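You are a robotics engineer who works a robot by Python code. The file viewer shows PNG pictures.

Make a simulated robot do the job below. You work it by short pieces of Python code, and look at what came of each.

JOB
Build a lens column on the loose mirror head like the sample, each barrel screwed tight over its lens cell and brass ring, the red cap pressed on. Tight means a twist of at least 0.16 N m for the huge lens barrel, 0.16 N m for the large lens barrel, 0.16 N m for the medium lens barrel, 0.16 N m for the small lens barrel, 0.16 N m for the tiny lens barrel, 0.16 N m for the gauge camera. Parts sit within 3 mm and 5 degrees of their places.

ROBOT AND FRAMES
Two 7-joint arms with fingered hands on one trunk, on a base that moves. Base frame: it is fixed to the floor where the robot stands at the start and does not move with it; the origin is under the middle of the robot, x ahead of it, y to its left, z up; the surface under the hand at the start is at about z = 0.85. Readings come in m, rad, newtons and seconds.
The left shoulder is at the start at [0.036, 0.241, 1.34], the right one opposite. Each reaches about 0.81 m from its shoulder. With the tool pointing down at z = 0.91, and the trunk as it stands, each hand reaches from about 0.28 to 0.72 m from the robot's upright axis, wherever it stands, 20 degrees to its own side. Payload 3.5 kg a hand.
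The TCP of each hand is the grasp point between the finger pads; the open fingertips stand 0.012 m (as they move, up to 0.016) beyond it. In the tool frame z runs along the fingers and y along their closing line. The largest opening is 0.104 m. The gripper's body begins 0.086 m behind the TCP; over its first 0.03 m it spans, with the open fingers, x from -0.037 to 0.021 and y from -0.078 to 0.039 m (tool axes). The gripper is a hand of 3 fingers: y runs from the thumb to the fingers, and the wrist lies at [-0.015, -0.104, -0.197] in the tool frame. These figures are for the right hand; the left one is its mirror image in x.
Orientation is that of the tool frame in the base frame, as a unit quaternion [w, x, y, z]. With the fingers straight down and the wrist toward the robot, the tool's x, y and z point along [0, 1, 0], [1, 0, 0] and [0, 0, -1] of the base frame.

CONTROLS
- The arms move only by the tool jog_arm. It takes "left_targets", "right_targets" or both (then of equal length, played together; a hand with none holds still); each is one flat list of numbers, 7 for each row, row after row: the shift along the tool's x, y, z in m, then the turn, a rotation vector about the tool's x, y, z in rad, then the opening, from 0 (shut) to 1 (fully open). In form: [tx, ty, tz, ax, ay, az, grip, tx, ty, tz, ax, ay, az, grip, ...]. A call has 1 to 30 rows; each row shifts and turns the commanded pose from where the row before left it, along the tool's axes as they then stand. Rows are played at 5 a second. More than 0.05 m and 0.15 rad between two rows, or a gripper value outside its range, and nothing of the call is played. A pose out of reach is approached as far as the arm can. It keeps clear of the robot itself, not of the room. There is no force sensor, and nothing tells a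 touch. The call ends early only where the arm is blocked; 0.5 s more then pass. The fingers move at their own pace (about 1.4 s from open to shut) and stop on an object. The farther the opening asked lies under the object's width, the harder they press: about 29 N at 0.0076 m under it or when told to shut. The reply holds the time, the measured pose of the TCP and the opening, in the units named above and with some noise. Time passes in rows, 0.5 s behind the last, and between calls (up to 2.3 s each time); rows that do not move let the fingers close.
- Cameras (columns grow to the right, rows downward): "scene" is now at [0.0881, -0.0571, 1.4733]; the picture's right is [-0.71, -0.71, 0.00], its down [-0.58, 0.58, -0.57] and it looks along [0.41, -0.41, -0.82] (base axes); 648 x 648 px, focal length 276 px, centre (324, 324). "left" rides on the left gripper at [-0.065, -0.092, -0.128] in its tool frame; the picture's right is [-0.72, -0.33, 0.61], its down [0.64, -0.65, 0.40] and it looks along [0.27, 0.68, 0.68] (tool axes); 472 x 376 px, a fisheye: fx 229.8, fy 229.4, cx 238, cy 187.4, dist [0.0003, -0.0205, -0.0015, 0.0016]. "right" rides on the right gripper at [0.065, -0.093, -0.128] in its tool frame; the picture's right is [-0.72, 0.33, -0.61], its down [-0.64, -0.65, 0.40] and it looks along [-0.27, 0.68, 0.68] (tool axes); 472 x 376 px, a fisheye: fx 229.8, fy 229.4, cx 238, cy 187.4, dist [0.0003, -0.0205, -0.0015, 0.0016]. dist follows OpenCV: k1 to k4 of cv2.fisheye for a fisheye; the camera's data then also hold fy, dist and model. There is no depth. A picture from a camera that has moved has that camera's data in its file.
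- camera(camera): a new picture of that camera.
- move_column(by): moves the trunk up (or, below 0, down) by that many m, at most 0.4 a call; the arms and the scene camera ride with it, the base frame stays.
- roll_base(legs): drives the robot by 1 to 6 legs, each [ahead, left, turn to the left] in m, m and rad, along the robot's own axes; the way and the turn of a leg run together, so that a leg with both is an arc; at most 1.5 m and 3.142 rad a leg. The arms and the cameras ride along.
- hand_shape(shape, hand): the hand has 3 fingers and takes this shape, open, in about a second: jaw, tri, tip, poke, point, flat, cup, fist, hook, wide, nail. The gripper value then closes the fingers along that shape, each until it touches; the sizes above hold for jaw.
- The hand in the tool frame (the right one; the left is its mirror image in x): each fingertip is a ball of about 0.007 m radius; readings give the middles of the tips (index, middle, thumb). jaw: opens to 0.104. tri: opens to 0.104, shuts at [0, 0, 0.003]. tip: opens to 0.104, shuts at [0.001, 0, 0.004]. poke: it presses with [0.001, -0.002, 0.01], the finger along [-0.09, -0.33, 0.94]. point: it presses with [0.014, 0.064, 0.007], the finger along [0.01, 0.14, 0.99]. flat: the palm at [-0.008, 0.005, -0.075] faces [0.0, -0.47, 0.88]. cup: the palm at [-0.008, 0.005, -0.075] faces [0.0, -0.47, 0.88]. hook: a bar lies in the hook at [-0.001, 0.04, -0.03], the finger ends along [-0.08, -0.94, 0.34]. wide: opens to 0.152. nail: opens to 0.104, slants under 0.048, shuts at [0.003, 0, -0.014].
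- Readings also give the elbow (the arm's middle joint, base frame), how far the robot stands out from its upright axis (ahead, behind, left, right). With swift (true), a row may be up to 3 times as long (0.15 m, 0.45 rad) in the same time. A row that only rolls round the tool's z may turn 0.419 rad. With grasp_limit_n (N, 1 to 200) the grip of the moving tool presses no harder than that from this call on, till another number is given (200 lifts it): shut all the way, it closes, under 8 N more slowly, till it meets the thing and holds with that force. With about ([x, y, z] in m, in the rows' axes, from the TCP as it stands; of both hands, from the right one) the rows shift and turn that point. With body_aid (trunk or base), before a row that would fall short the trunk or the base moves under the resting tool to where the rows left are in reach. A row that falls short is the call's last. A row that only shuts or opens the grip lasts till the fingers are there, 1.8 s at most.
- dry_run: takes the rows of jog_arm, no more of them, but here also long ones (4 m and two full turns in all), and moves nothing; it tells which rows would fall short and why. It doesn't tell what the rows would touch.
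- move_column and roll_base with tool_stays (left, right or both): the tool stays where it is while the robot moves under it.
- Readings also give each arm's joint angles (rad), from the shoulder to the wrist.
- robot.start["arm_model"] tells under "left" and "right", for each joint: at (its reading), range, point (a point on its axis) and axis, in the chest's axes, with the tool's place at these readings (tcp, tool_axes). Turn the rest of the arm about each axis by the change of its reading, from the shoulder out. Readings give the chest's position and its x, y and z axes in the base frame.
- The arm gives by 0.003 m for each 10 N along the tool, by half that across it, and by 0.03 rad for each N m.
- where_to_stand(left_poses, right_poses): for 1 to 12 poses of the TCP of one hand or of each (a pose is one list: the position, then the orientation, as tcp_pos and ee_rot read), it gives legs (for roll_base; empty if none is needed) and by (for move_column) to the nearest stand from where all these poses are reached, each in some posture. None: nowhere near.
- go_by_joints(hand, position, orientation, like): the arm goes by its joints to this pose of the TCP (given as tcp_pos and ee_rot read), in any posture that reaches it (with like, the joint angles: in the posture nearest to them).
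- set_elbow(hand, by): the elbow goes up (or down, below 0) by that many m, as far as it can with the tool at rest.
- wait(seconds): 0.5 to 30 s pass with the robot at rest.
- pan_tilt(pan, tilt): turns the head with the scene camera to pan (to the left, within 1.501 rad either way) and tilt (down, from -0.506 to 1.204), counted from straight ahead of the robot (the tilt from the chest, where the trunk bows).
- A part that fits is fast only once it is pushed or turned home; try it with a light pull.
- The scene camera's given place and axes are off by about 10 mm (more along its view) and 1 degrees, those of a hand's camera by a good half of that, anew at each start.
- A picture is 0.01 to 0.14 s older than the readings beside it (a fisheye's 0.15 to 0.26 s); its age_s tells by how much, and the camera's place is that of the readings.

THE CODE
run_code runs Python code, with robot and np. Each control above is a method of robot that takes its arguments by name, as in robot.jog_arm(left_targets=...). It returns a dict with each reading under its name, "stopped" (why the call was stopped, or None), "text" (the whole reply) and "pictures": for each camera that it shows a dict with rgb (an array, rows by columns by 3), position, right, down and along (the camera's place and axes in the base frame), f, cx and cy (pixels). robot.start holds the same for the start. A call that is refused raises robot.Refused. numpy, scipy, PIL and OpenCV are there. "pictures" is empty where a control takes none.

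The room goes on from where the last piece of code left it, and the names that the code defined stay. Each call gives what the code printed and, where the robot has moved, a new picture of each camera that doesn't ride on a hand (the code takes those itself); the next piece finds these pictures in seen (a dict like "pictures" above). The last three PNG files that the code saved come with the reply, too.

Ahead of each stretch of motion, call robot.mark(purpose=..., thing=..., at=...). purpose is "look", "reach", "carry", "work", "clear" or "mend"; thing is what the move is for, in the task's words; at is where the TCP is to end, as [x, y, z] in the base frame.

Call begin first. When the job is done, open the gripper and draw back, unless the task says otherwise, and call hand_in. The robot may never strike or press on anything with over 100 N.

Request:
begin()

```text
The code runs in /workdir/runs/start0.
t: 0.0
left_tcp_pos: [0.4698, -0.0492, 1.2049]
left_ee_rot: [0.0, 0.707, 0.707, 0.001]
left_width: 0.1037
left_shape: jaw
left_fingertips: [[-0.0069, 0.0582, 0.0025], [0.0114, 0.0587, 0.0042], [0.0, -0.0595, 0.0022]]
left_joint angles: [1.262, -0.068, -0.974, 1.662, 0.476, -2.011, 1.122]
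left_elbow: [0.3229, 0.1968, 1.2515]
right_tcp_pos: [0.3183, -0.4322, 1.1632]
right_ee_rot: [0.0, 0.707, 0.707, 0.0]
right_width: 0.1036
right_shape: jaw
right_fingertips: [[0.0061, 0.0588, 0.0031], [-0.0106, 0.0592, 0.0046], [-0.0006, -0.0588, 0.0018]]
right_joint angles: [0.148, 2.515, -0.747, 2.358, 0.738, -0.026, 1.468]
right_elbow: [0.0365, -0.4342, 1.5742]
trunk travel left (down, up): [-0.435, 0.319]
robot x, y, heading: [-0.0018, 0.0008, -0.0]
stands out: [0.546, 0.24, 0.301, 0.515]
chest position: [0.0171, 0.0008, 1.3412]
chest axes: [[0.999, 0.0, -0.0451], [0.0, 1.0, 0.0], [0.0451, 0.0, 0.999]]
head pan, tilt: [-0.785, 0.96]
at 0 s; pictures: scene
```

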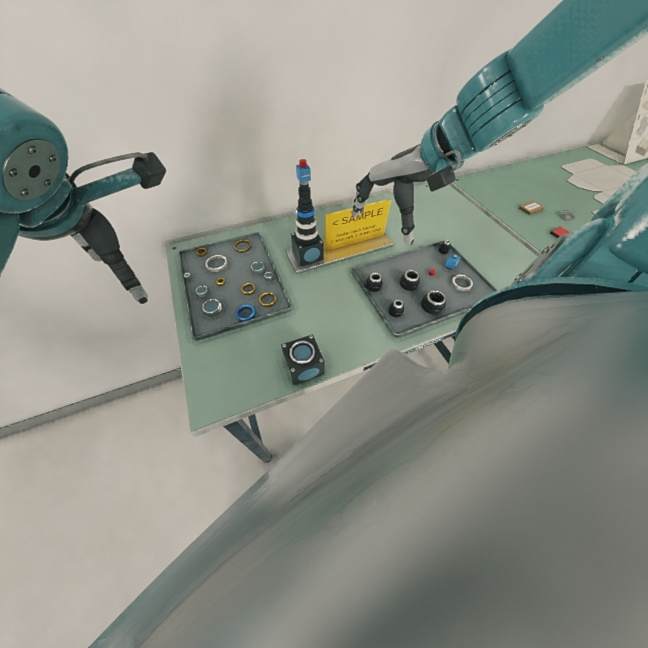

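```python
from PIL import Image
import cv2, json
print(robot.start.keys())
print(robot.start['arm_model'])
p=robot.start['pictures']['scene']
print({k:v for k,v in p.items() if k!='rgb'})
im=Image.fromarray(p['rgb'])
im.crop((160,140,520,440)).resize((1440,1200),Image.LANCZOS).save('a.png')
for c in ['left','right']:
    r=robot.camera(camera=c)
    q=r['pictures'][c]
    print({k:v for k,v in q.items() if k!='rgb'})
    Image.fromarray(q['rgb']).resize((1416,1128),Image.LANCZOS).save(c+'.png')
print(r['text'])
```

```text
dict_keys(['stopped', 'text', 't', 'left_tcp_pos', 'left_ee_rot', 'left_width', 'left_shape', 'left_fingertips', 'left_joint angles', 'left_elbow', 'right_tcp_pos', 'right_ee_rot', 'right_width', 'right_shape', 'right_fingertips', 'right_joint angles', 'right_elbow', 'trunk travel left (down, up)', 'robot x, y, heading', 'stands out', 'chest position', 'chest axes', 'head pan, tilt', 'pictures', 'arm_model'])
{'left': {'at': [1.26152, -0.06754, -0.97442, 1.66086, 0.47595, -2.0101, 1.12294], 'range': [[-1.15192, 2.96706], [-0.40143, 2.56563], [-2.56563, 2.56563], [0.03491, 2.51327], [-2.86234, 2.86234], [-2.00713, 2.00713], [-3.00197, 3.00197]], 'point': [[0.02, 0.1735, 0.0], [0.02, 0.2405, 0.0], [0.106, 0.2344, -0.0275], [0.31, 0.1964, -0.0757], [0.3403, 0.1197, -0.0316], [0.3464, -0.0348, 0.0777], [0.3814, -0.0348, 0.0353]], 'axis': [[0.0, -1.0, 0.0], [0.3044, 0.0, 0.9525], [-0.9504, 0.0675, 0.3037], [-0.288, -0.5604, -0.7765], [-0.0318, 0.8161, -0.5771], [-0.6946, -0.4332, -0.5744], [-0.637, -0.0008, 0.7709]], 'slides': [False, False, False, False, False, False, False], 'tcp': [0.4595, -0.0498, -0.1147], 'tool_axes': [[-0.0007, 1.0, 0.0005], [0.999, 0.0006, 0.0448], [0.0448, 0.0005, -0.999]]}, 'right': {'at': [0.14888, 2.51502, -0.74752, 2.35724, 0.73897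, -0.02566, 1.46835], 'range': [[-1.15192, 2.96706], [-0.40143, 2.56563], [-2.56563, 2.56563], [0.03491, 2.51327], [-2.86234, 2.86234], [-2.00713, 2.00713], [-3.00197, 3.00197]], 'point': [[0.02, -0.1735, 0.0], [0.02, -0.2405, 0.0], [0.0091, -0.2936, 0.0725], [0.0063, -0.4332, 0.2334], [0.0767, -0.454, 0.1754], [0.1977, -0.449, 0.0299], [0.2328, -0.449, -0.0125]], 'axis': [[0.0, -1.0, 0.0], [-0.9889, 0.0, -0.1483], [-0.1202, -0.5863, 0.8011], [0.6085, 0.5941, 0.5261], [0.6391, 0.0261, -0.7687], [0.7666, -0.1023, 0.6339], [0.6373, 0.0006, -0.7706]], 'slides': [False, False, False, False, False, False, False], 'tcp': [0.311, -0.4338, -0.1624], 'tool_axes': [[-0.0003, 1.0, 0.0005], [0.999, 0.0003, 0.0452], [0.0452, 0.0005, -0.999]]}}
{'position': array([ 0.0881, -0.0571,  1.4733]), 'right': array([-0.707 , -0.7072,  0.    ]), 'down': array([-0.5796,  0.5793, -0.5731]), 'along': array([ 0.4053, -0.4052, -0.8195]), 'f': 276.3, 'cx': 324.0, 'cy': 324.0, 'age_s': 0.029}
{'position': array([ 0.3779, -0.1154,  1.3334]), 'right': array([-0.3257, -0.7182, -0.6148]), 'down': array([-0.6527,  0.6413, -0.4033]), 'along': array([ 0.684 ,  0.27  , -0.6777]), 'f': 229.8, 'cx': 238.0, 'cy': 187.4, 'fy': 229.4, 'dist': array([ 0.0003, -0.0205, -0.0015,  0.0016]), 'model': 'fisheye', 'age_s': 0.212}
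{'position': array([ 0.2261, -0.3685,  1.2918]), 'right': array([ 0.3264, -0.7192,  0.6135]), 'down': array([-0.6515, -0.6413, -0.4053]), 'along': array([ 0.6848, -0.2674, -0.6779]), 'f': 229.8, 'cx': 238.0, 'cy': 187.4, 'fy': 229.4, 'dist': array([ 0.0003, -0.0205, -0.0015,  0.0016]), 'model': 'fisheye', 'age_s': 0.175}
taken
at 0 s; pictures: a.png, left.png, right.png
```

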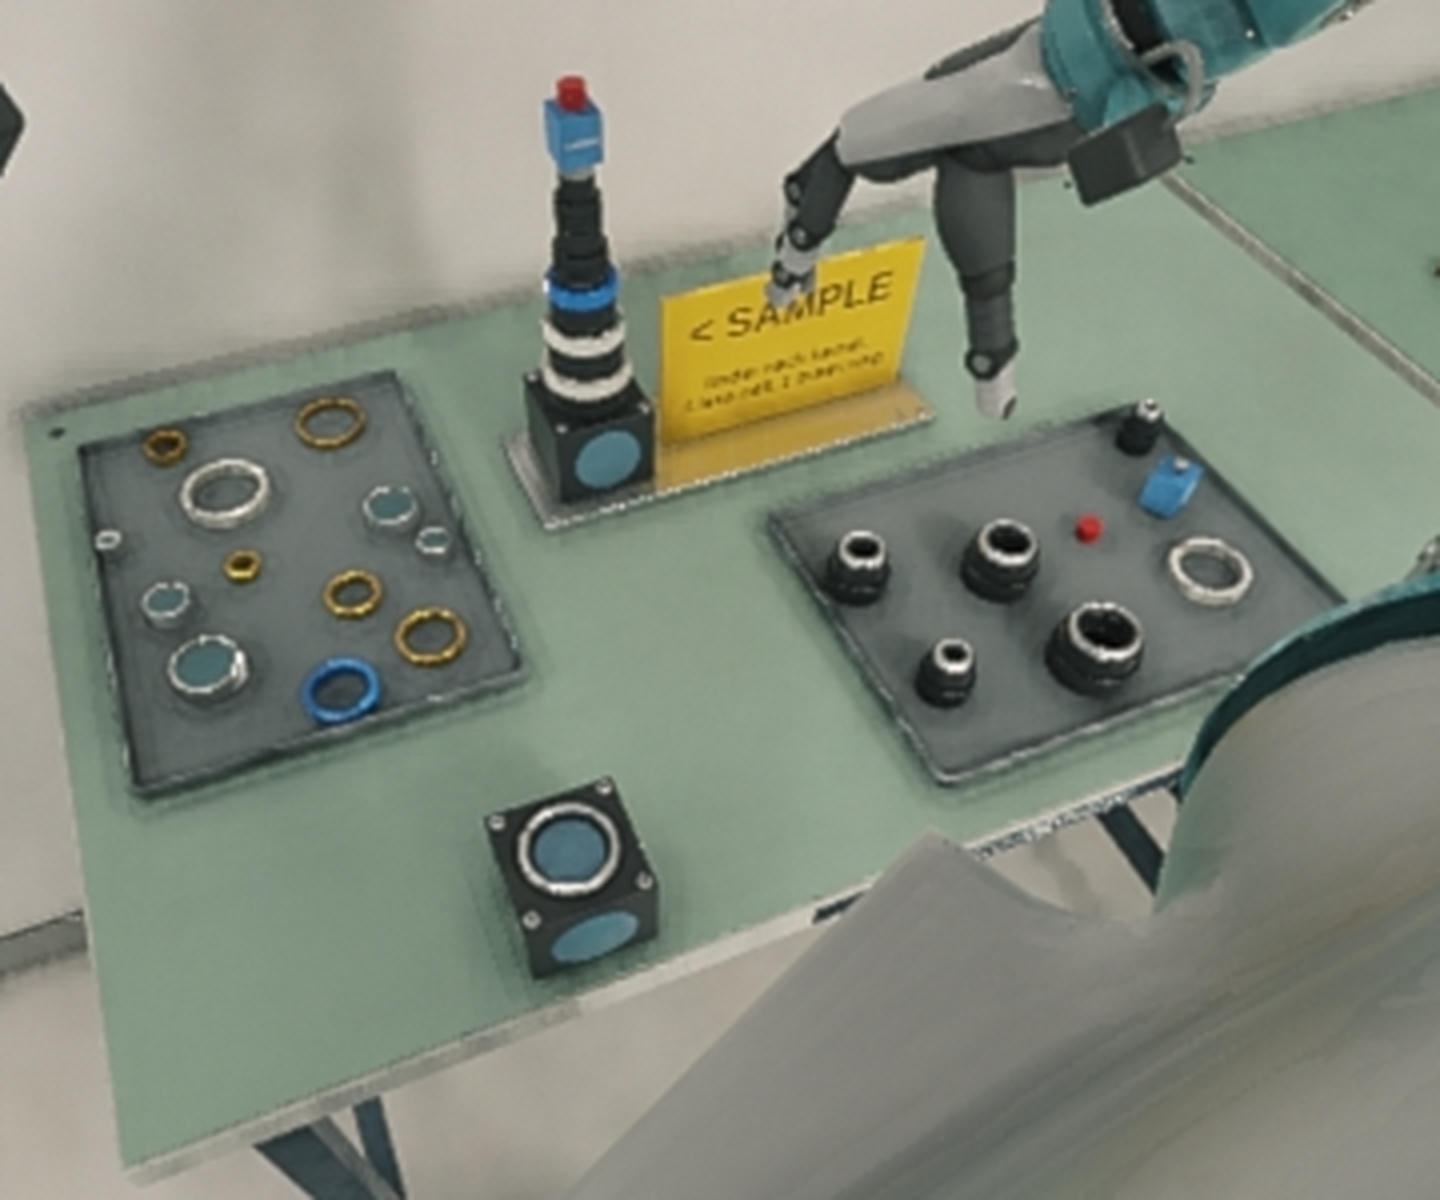

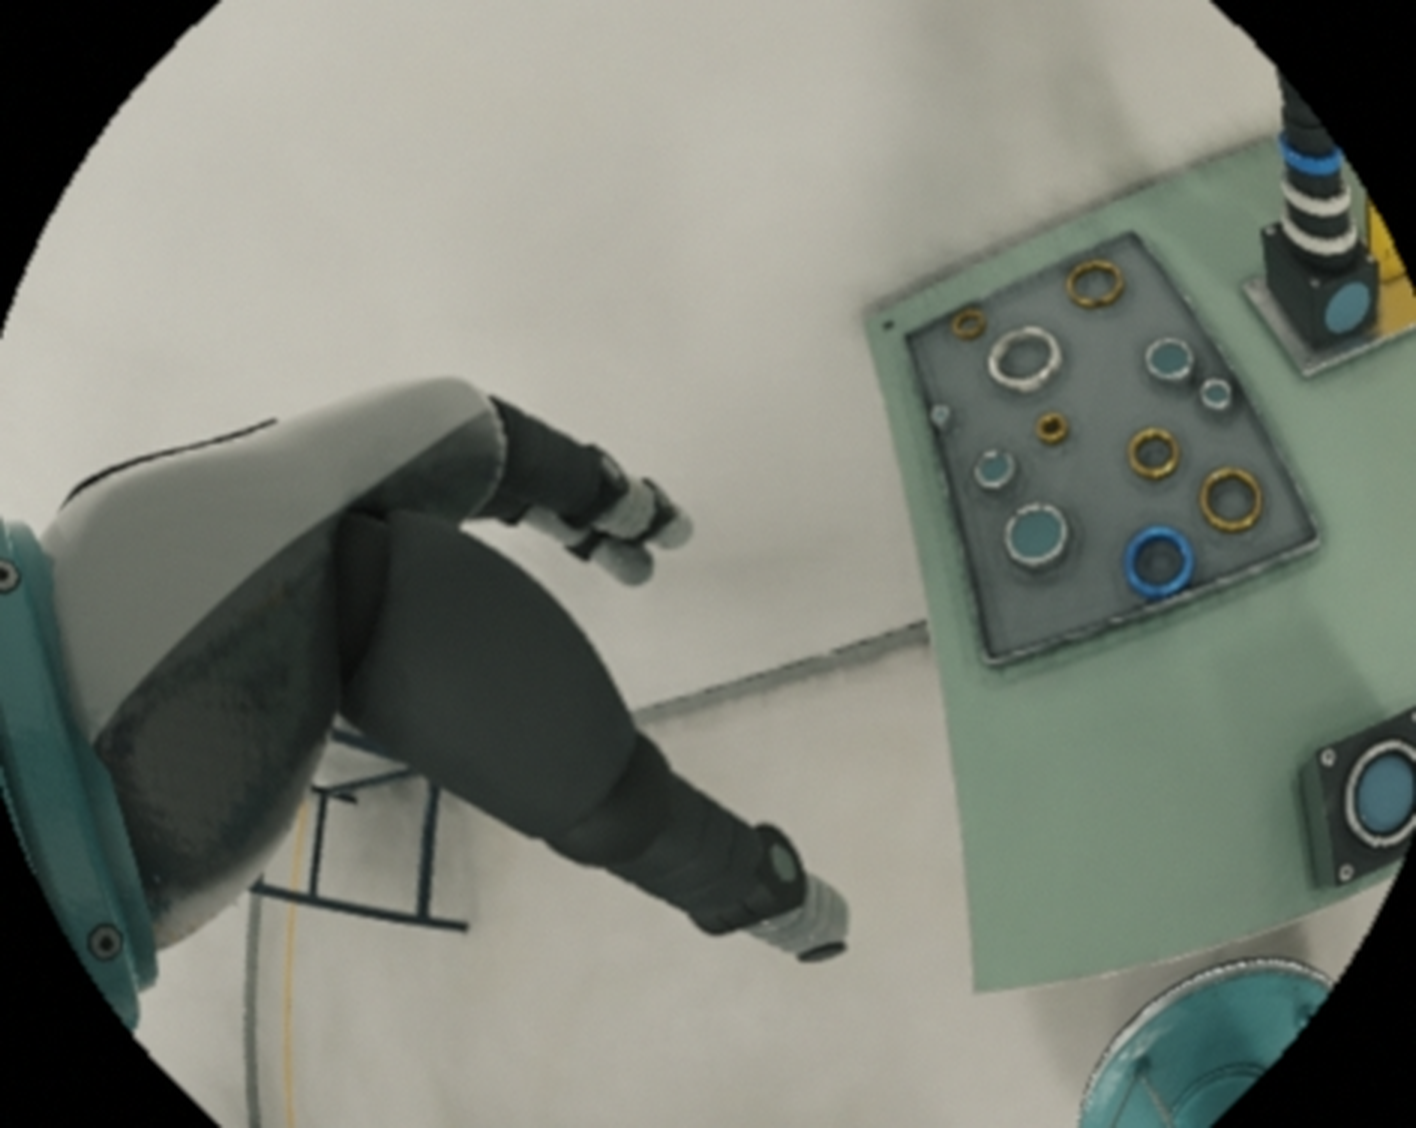

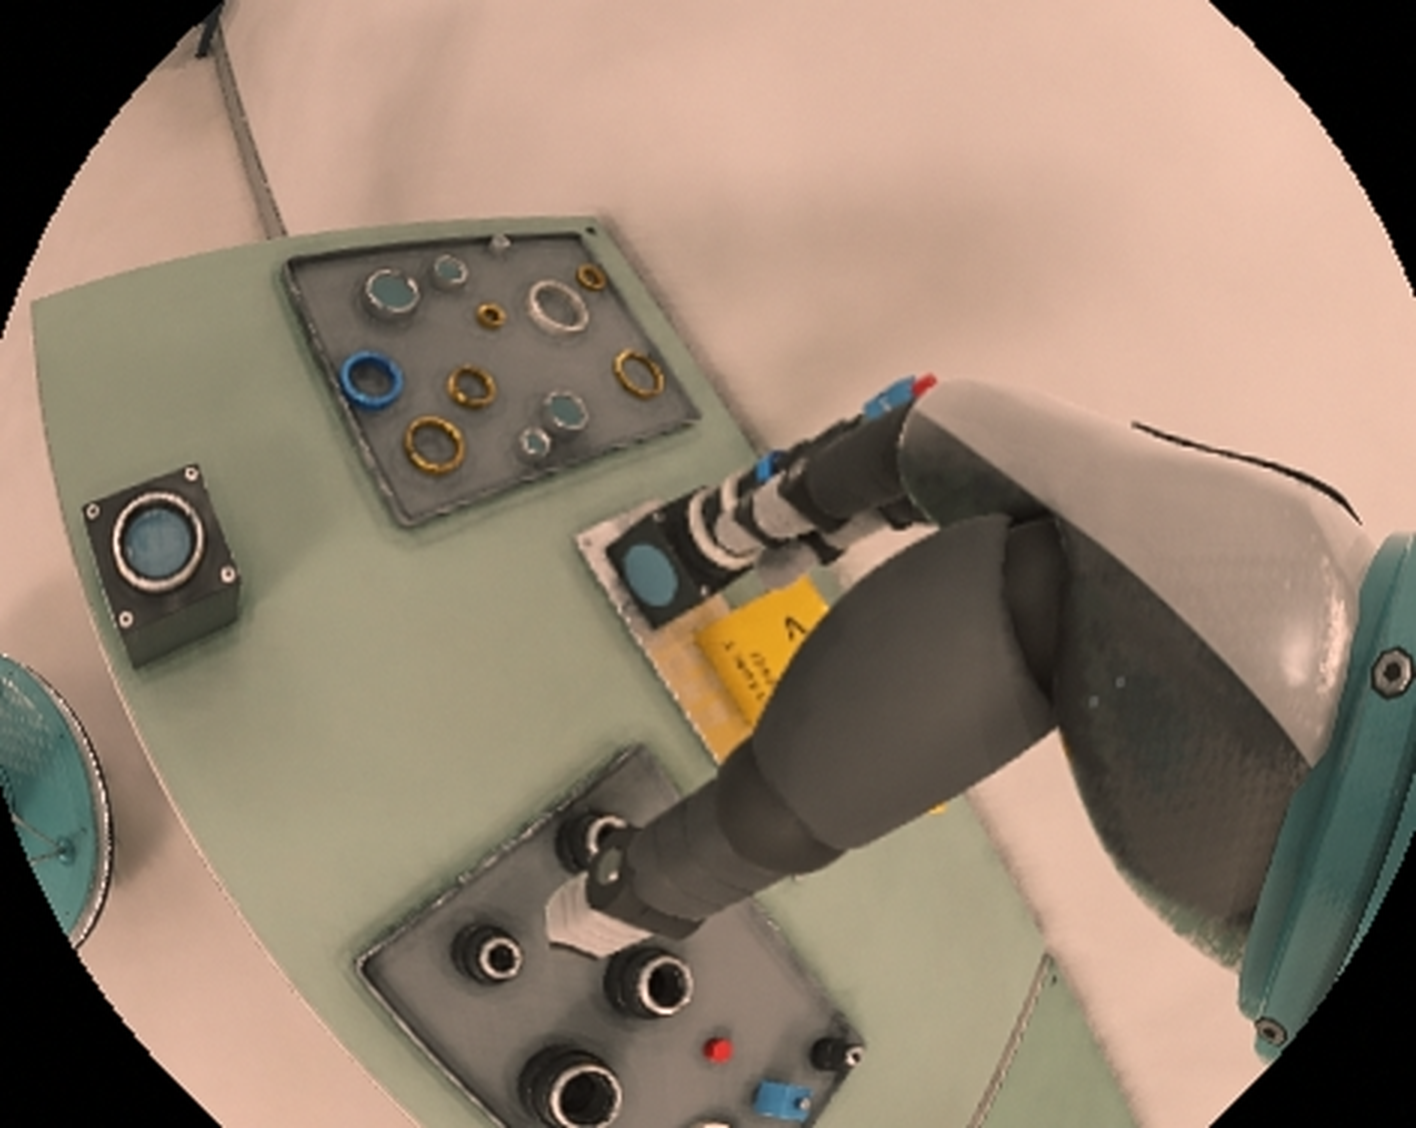

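```python
from scipy.spatial.transform import Rotation as Rot
def grab(c,n=6):
    ims=[];P=[]
    for i in range(n):
        r=robot.camera(camera=c); q=r['pictures'][c]; ims.append(q['rgb'].astype(np.float32)); P.append(q)
    q=dict(P[-1]); q['rgb']=np.clip(np.mean(ims,0),0,255).astype(np.uint8)
    for k in ['position','right','down','along']:
        q[k]=np.mean([p[k] for p in P],0)
    q['_r']={k:v for k,v in r.items() if k not in('pictures',)}
    return q
def camR(q):
    M=np.stack([q['right'],q['down'],q['along']],1)
    U,_,Vt=np.linalg.svd(M); return U@Vt
def ray(q,u,v):
    if q.get('model')=='fisheye':
        x=(u-q['cx'])/q['f']; y=(v-q['cy'])/q['fy']; td=np.hypot(x,y); k=q['dist']; th=td
        for _ in range(20):
            th=td/(1+k[0]*th**2+k[1]*th**4+k[2]*th**6+k[3]*th**8)
        d=np.array([np.sin(th)*x/max(td,1e-9),np.sin(th)*y/max(td,1e-9),np.cos(th)])
    else:
        d=np.array([(u-q['cx'])/q['f'],(v-q['cy'])/q['f'],1.]); d/=np.linalg.norm(d)
    return camR(q)@d
def proj(q,P):
    P=np.asarray(P,float); d=(P-q['position'])@camR(q)
    if q.get('model')=='fisheye':
        r=np.hypot(d[...,0],d[...,1]); th=np.arctan2(r,d[...,2]); k=q['dist']
        td=th*(1+k[0]*th**2+k[1]*th**4+k[2]*th**6+k[3]*th**8); s=td/np.maximum(r,1e-12)
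        return np.stack([q['cx']+q['f']*d[...,0]*s,q['cy']+q['fy']*d[...,1]*s],-1)
    return np.stack([q['cx']+q['f']*d[...,0]/d[...,2],q['cy']+q['f']*d[...,1]/d[...,2]],-1)
def onz(q,u,v,z):
    d=ray(q,u,v); return q['position']+d*(z-q['position'][2])/d[2]
def tri(obs):
    A=np.zeros((3,3));b=np.zeros(3)
    for q,u,v in obs:
        d=ray(q,u,v);M=np.eye(3)-np.outer(d,d);A+=M;b+=M@q['position']
    X=np.linalg.solve(A,b)
    return X,[np.round(proj(q,X)-[u,v],2) for q,u,v in obs]
def crop(q,box,s,name=None):
    im=Image.fromarray(q['rgb']).crop(box); im=im.resize((im.width*s,im.height*s),Image.BICUBIC)
    if name: im.save(name)
    return im
S0=grab('scene',12);L0=grab('left',12);R0=grab('right',12)
crop(S0,(275,150,405,280),10,'a.png')
crop(S0,(340,230,510,345),8,'b.png')
crop(S0,(165,220,335,400),7,'c.png')
print(S0['_r']['t'])
```

```text
Traceback (most recent call last):
  File "code2", line 47, in <module>
    print(S0['_r']['t'])
          ~~~~~~~~^^^^^
KeyError: 't'
at 0 s; pictures: a.png, b.png, c.png
```

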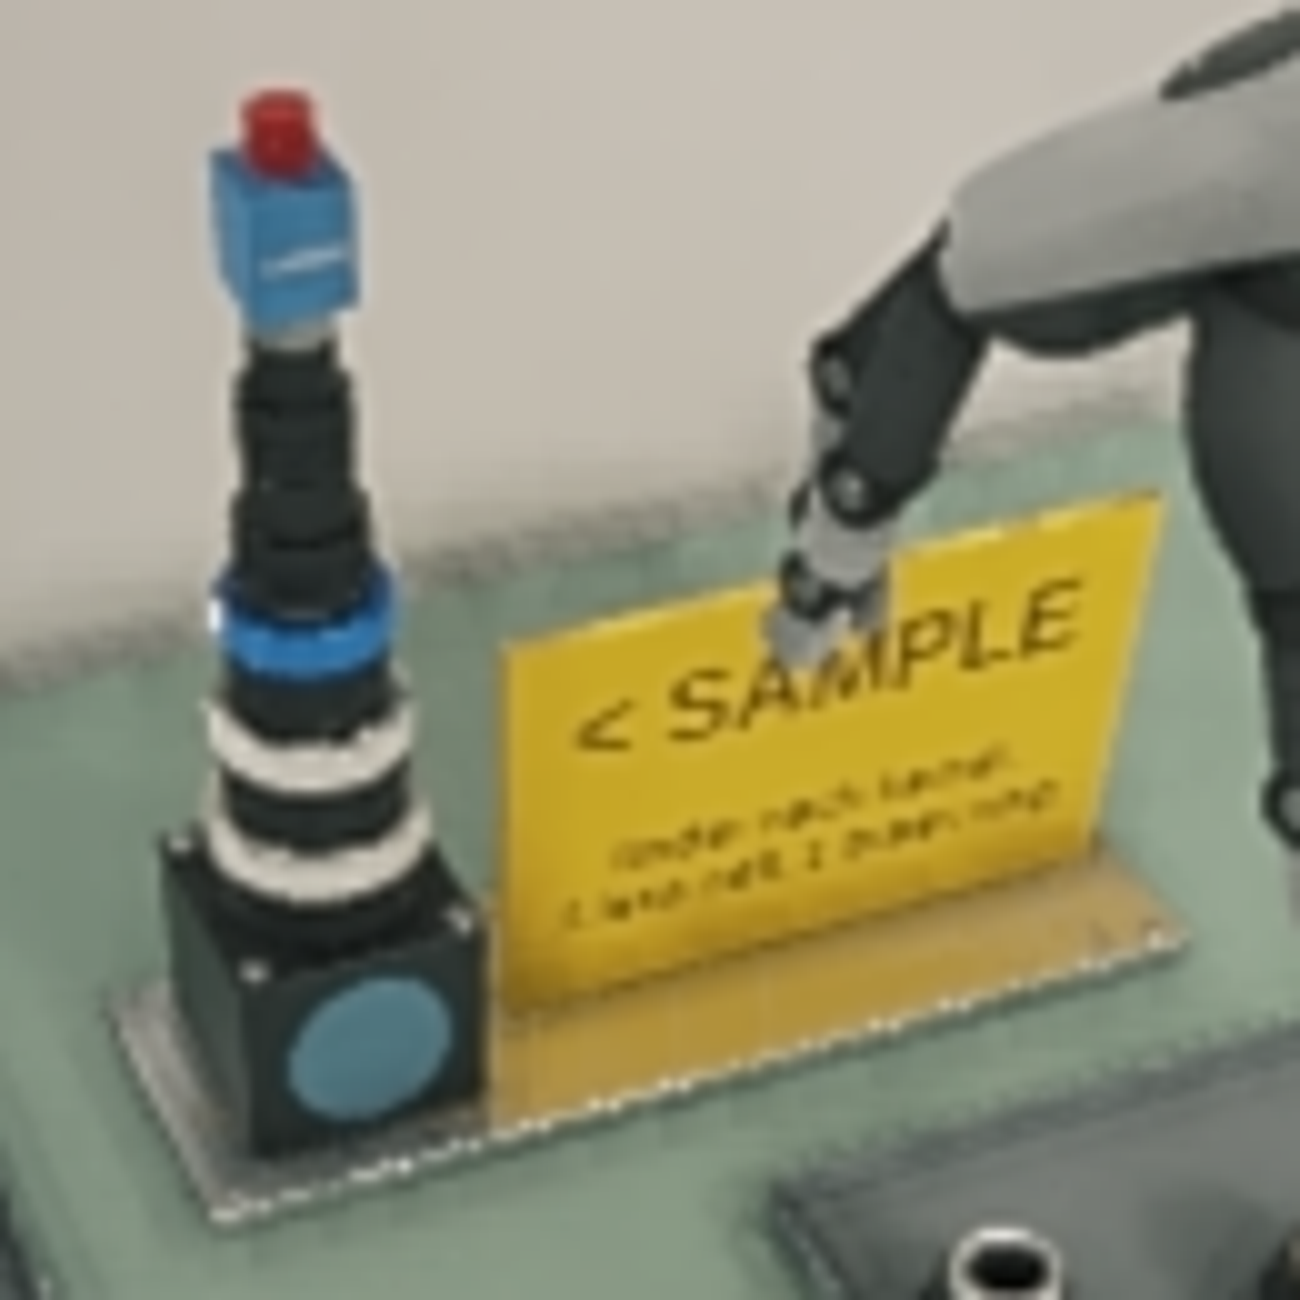

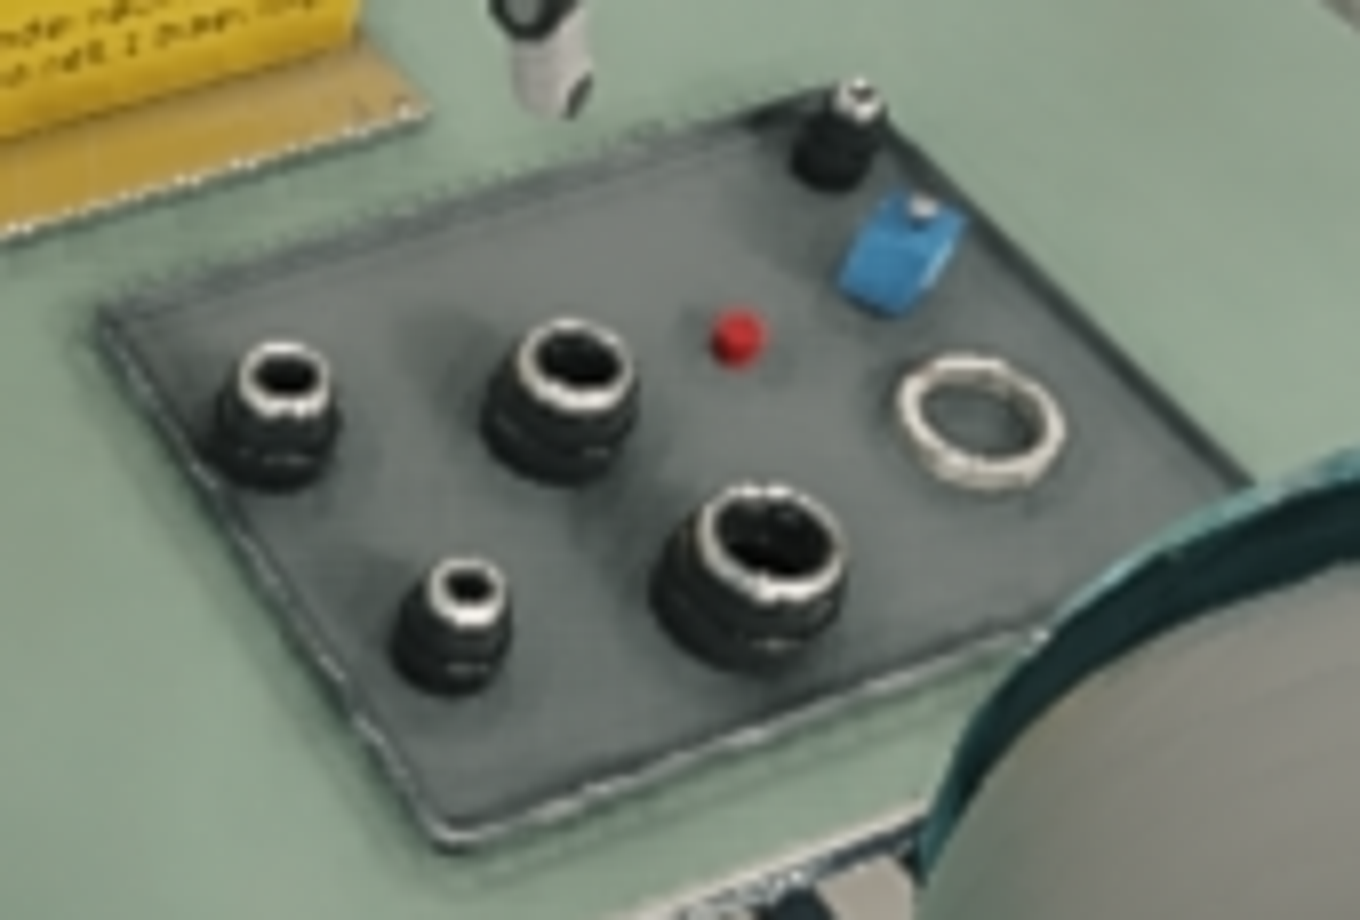

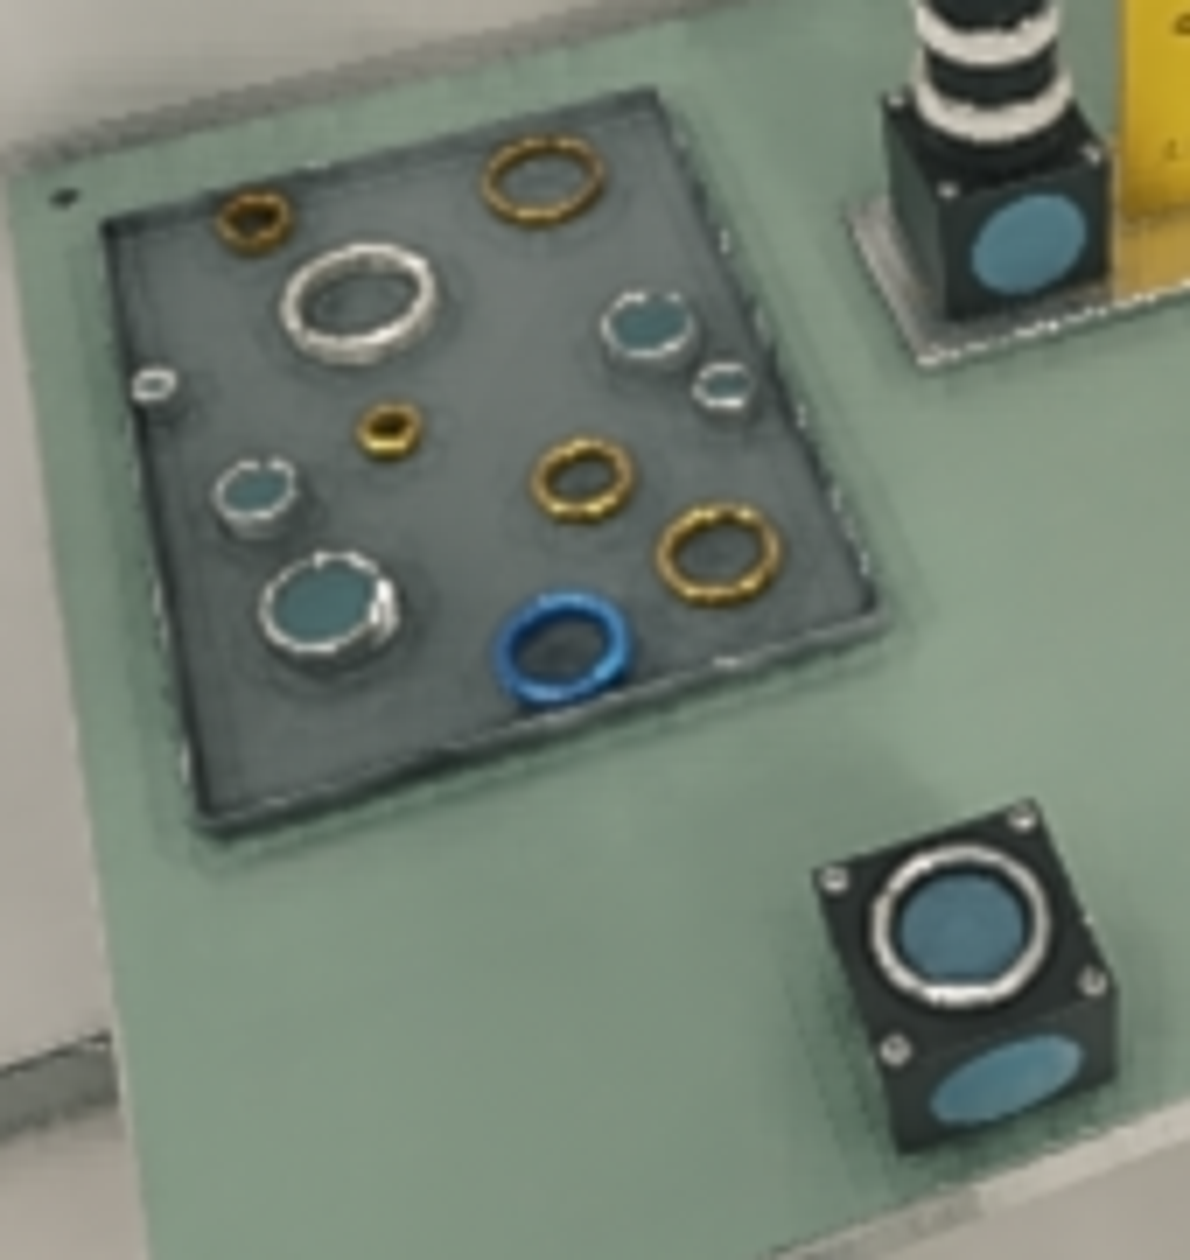

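```python
print(S0['_r'].keys())
crop(L0,(280,10,472,310),5,'a.png')
crop(R0,(10,60,260,240),6,'b.png')
crop(R0,(105,236,305,376),7,'c.png')
```

```text
dict_keys(['stopped', 'text', 'taken'])
at 0 s; pictures: a.png, b.png, c.png
```

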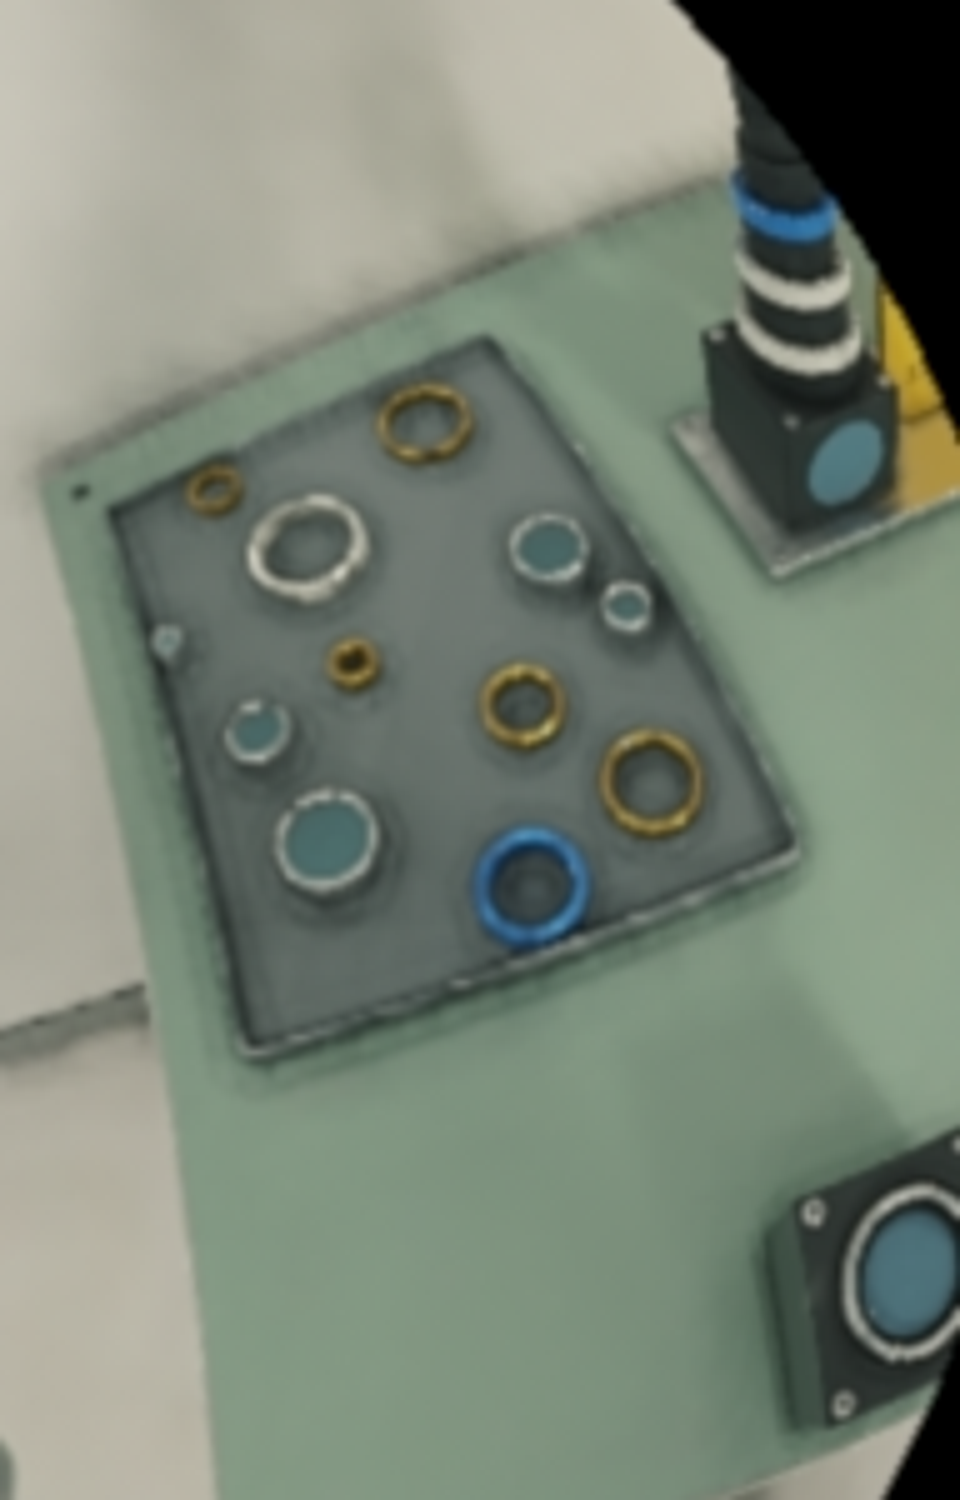

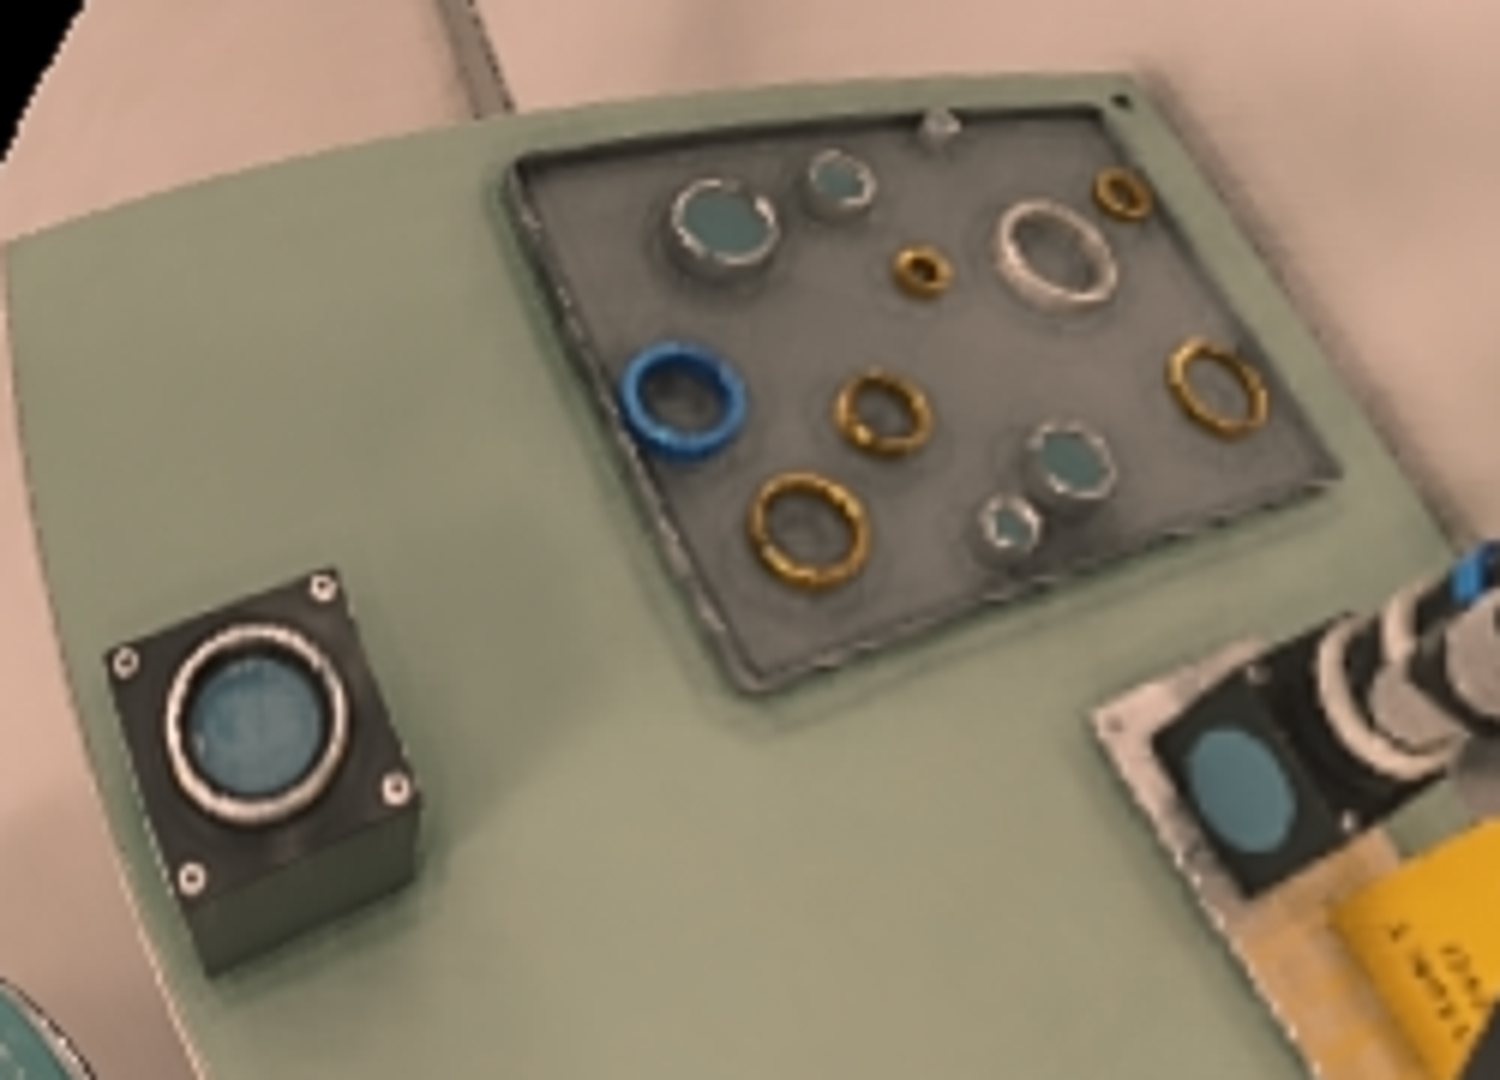

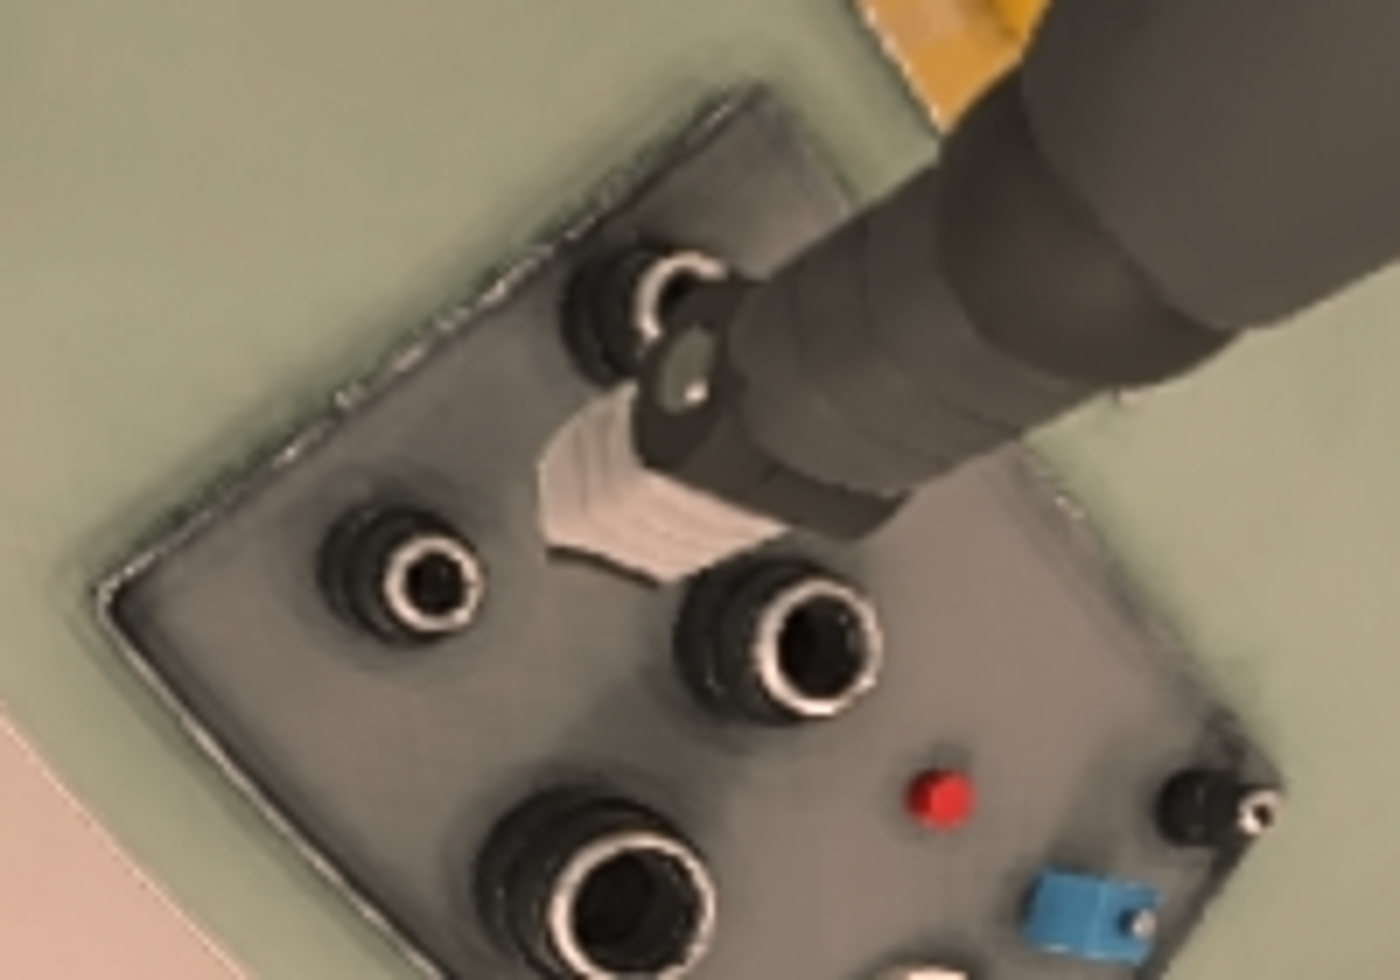

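```python
def cS(x,y): return (S0,165+x/7,220+y/7)
def bS(x,y): return (S0,340+x/8,230+y/8)
def aS(x,y): return (S0,275+x/10,150+y/10)
def aL(x,y): return (L0,280+x/5,10+y/5)
def bR(x,y): return (R0,10+x/6,60+y/6)
def cR(x,y): return (R0,105+x/7,236+y/7)
obs={
'scrA':[cS(834,880),aL(813,1212),bR(322,586)],
'scrB':[cS(1022,819),bR(396,787)],
'scrC':[cS(1093,981),bR(192,878)],
'scrD':[cS(895,1049),aL(843,1404),bR(125,661)],
'neck':[cS(960,925),bR(258,723)],
'hole':[cS(64,198),aL(81,492),bR(1121,102)],
'ringA':[cS(543,179),aL(424,422),bR(1218,388)],
'ringB':[cS(718,552),aL(652,781),bR(810,530)],
'ringC':[cS(583,478),aL(523,704),bR(884,411)],
'ringD':[cS(254,219),aL(214,488),bR(1122,193)],
'ringE':[cS(389,428),aL(353,662),bR(923,269)],
'cellA':[cS(324,603),aL(327,840),bR(724,222)],
'cellB':[cS(647,323),aL(549,548),bR(1071,459)],
'cellC':[cS(256,491),aL(257,731),bR(840,180)],
'cellD':[cS(724,385),aL(627,606),bR(1010,523)],
'cellE':[cS(154,384),aL(167,640),bR(941,124)],
'blue':[cS(564,645),aL(532,885),bR(684,397)],
'white1':[cS(358,297),aL(308,546),bR(1058,251)],
'barA':[bS(772,538),cR(632,908)],
'barB':[bS(576,361),cR(820,648)],
'barD':[bS(466,586),cR(433,582)],
'barE':[bS(858,97),cR(1260,811)],
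'cap':[bS(741,333),cR(946,798)],
'cam':[bS(923,205),cR(1143,920)],
'sampscr':[aS(254,970),aL(792,421),bR(1255,673)],
'sampscr2':[aS(460,918),aL(884,381),bR(1348,822)],
}
for k,o in obs.items():
    X,e=tri(o); print(k,np.round(X,4),e)
```

```text
scrA [ 0.3694 -0.2136  0.9416] [array([0.11, 1.26]), array([1.  , 0.68]), array([ 1.95, -1.55])]
scrB [ 0.3408 -0.2718  0.9466] [array([1.05, 0.8 ]), array([ 0.84, -1.71])]
scrC [ 0.2834 -0.2472  0.9469] [array([1.14, 0.69]), array([ 0.69, -1.77])]
scrD [ 0.3112 -0.1883  0.9422] [array([0.13, 1.45]), array([1.2 , 0.49]), array([ 1.89, -1.78])]
neck [ 0.3256 -0.2313  0.9474] [array([1.19, 0.88]), array([ 0.91, -1.86])]
hole [ 0.9217 -0.2171  0.8806] [array([1.75, 2.27]), array([-0.48,  0.48]), array([ 2.01, -1.42])]
ringA [ 0.77   -0.3741  0.8884] [array([0.81, 2.27]), array([0.24, 0.32]), array([ 2.31, -1.67])]
ringB [ 0.5425 -0.2938  0.8869] [array([0.55, 1.74]), array([0.71, 0.52]), array([ 2.25, -1.91])]
ringC [ 0.6099 -0.2786  0.8891] [array([0.53, 1.72]), array([0.65, 0.69]), array([ 2.3 , -1.75])]
ringD [ 0.8351 -0.2663  0.8914] [array([1.18, 2.19]), array([-0.04,  0.42]), array([ 2.11, -1.52])]
ringE [ 0.6879 -0.239   0.8896] [array([0.79, 1.68]), array([0.31, 0.62]), array([ 2.04, -1.54])]
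cellA [ 0.6237 -0.1698  0.8939] [array([0.71, 1.5 ]), array([0.46, 0.91]), array([ 2.12, -1.57])]
cellB [ 0.6552 -0.3476  0.8955] [array([0.79, 2.05]), array([0.38, 0.42]), array([ 2.35, -1.87])]
cellC [ 0.6916 -0.1813  0.8938] [array([0.81, 1.67]), array([0.39, 0.87]), array([ 2.19, -1.58])]
cellD [ 0.6046 -0.3479  0.8952] [array([0.55, 1.9 ]), array([0.61, 0.53]), array([ 2.4 , -1.86])]
cellE [ 0.7702 -0.1824  0.8956] [array([1.16, 1.92]), array([0.09, 0.71]), array([ 2.15, -1.56])]
blue [ 0.5458 -0.2227  0.8903] [array([0.31, 1.63]), array([0.9 , 0.58]), array([ 2.13, -1.69])]
white1 [ 0.7582 -0.2712  0.8927] [array([1.09, 2.05]), array([-0.02,  0.17]), array([ 1.89, -1.53])]
barA [ 0.21   -0.5812  0.9384] [array([-0.24,  0.03]), array([0.12, 0.29])]
barB [ 0.2931 -0.5921  0.9499] [array([0.52, 0.05]), array([-0.11, -0.71])]
barD [ 0.2659 -0.5008  0.9352] [array([0.76, 0.15]), array([-0.03, -1.13])]
barE [ 0.2918 -0.7447  0.9703] [array([-0.96,  0.38]), array([0.74, 0.9 ])]
cap [ 0.2703 -0.6641  0.9287] [array([-0.26,  0.03]), array([0.12, 0.3 ])]
cam [ 0.25   -0.7223  0.9611] [array([-1.08,  0.44]), array([0.87, 1.  ])]
sampscr [ 0.5754 -0.4513  0.9522] [array([0.44, 2.24]), array([0.51, 0.25]), array([ 2.65, -1.92])]
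sampscr2 [ 0.552  -0.5099  0.9508] [array([0.32, 2.12]), array([0.56, 0.52]), array([ 2.82, -1.91])]
at 0 s; pictures: none, as the robot has not moved
```

```python
from scipy.optimize import least_squares
def adj(q,p):
    q2=dict(q); R=camR(q); R2=R@Rot.from_rotvec(p[3:6]).as_matrix()
    q2['position']=q['position']+R@p[:3]; q2['right'],q2['down'],q2['along']=R2.T; return q2
cams=[S0,L0,R0]; ci={id(c):i for i,c in enumerate(cams)}
keys=list(obs); X0=np.array([tri(obs[k])[0] for k in keys])
sig=np.array([[.006,.006,.009,.01,.01,.01],[.003,.003,.004,.006,.006,.006],[.003,.003,.004,.006,.006,.006]])
def res(x):
    P=x[:18].reshape(3,6); X=x[18:].reshape(-1,3); cs=[adj(c,p) for c,p in zip(cams,P)]
    r=[(P/sig).ravel()]
    for k,Xk in zip(keys,X):
        for q,u,v in obs[k]: r.append((proj(cs[ci[id(q)]],Xk)-[u,v])/0.25)
    d=dict(zip(keys,X))
    for grp in [['scrA','scrB','scrC','scrD'],['ringA','ringB','ringC','ringD','ringE'],['cellA','cellB','cellC','cellD','cellE']]:
        z=np.array([d[g][2] for g in grp]); r.append((z-z.mean())/0.0007)
    return np.concatenate(r)
s=least_squares(res,np.r_[np.zeros(18),X0.ravel()])
P=s.x[:18].reshape(3,6);print(np.round(P,4),s.cost)
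X1=dict(zip(keys,s.x[18:].reshape(-1,3)))
for k in keys: print(k,np.round(X1[k],4))
S0a,L0a,R0a=[adj(c,p) for c,p in zip(cams,P)]
def ortho(q,c,half,z,res=0.0005,hy=None):
    hy=hy or half
    xs=np.arange(half,-half,-res)-res/2+c[0]; ys=np.arange(hy,-hy,-res)-res/2+c[1]
    G=np.stack(list(np.meshgrid(xs,ys,indexing='ij'))+[np.full((len(xs),len(ys)),z)],-1)
    uv=proj(q,G).astype(np.float32)-0.5
    return cv2.remap(q['rgb'],uv[...,0],uv[...,1],cv2.INTER_CUBIC)
im=ortho(S0a,(0.45,-0.4),0.6,0.872,0.001)
for i in range(0,1200,100):
    cv2.line(im,(0,i+50),(1200,i+50),(255,255,0),1); cv2.line(im,(i,0),(i,1200),(255,255,0),1)
    cv2.putText(im,'%.1f'%(1.05-(i+50)/1000),(2,i+48),0,0.5,(255,0,0),1);cv2.putText(im,'%.1f'%(0.2-i/1000),(i+2,14),0,0.5,(255,0,0),1)
Image.fromarray(im).save('a.png')
```

```text
[[-0.0028 -0.0018 -0.0036 -0.0149  0.0051  0.0012]
 [ 0.0012  0.002   0.0007 -0.003  -0.0051 -0.0012]
 [ 0.0017 -0.0005  0.     -0.003   0.0084 -0.0016]] 14.416383994130918
scrA [ 0.3713 -0.2128  0.9313]
scrB [ 0.3452 -0.2721  0.931 ]
scrC [ 0.2857 -0.2464  0.9312]
scrD [ 0.3119 -0.1868  0.9317]
neck [ 0.3294 -0.2302  0.9318]
hole [ 0.942  -0.2176  0.8626]
ringA [ 0.7834 -0.3786  0.8728]
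ringB [ 0.549  -0.2956  0.8727]
ringC [ 0.6194 -0.2804  0.8732]
ringD [ 0.8532 -0.2684  0.8732]
ringE [ 0.7    -0.2399  0.8732]
cellA [ 0.6329 -0.1685  0.8793]
cellB [ 0.6661 -0.3515  0.8794]
cellC [ 0.7027 -0.1804  0.8791]
cellD [ 0.6139 -0.3517  0.8794]
cellE [ 0.7848 -0.1817  0.8793]
blue [ 0.5527 -0.2225  0.8759]
white1 [ 0.7719 -0.273   0.8766]
barA [ 0.2095 -0.6081  0.9024]
barB [ 0.3029 -0.6303  0.9025]
barD [ 0.2695 -0.5186  0.9028]
barE [ 0.3104 -0.8408  0.8932]
cap [ 0.2789 -0.7178  0.8713]
cam [ 0.2563 -0.7871  0.9051]
sampscr [ 0.583  -0.4573  0.9393]
sampscr2 [ 0.5596 -0.518   0.9371]
at 0 s; pictures: a.png
```

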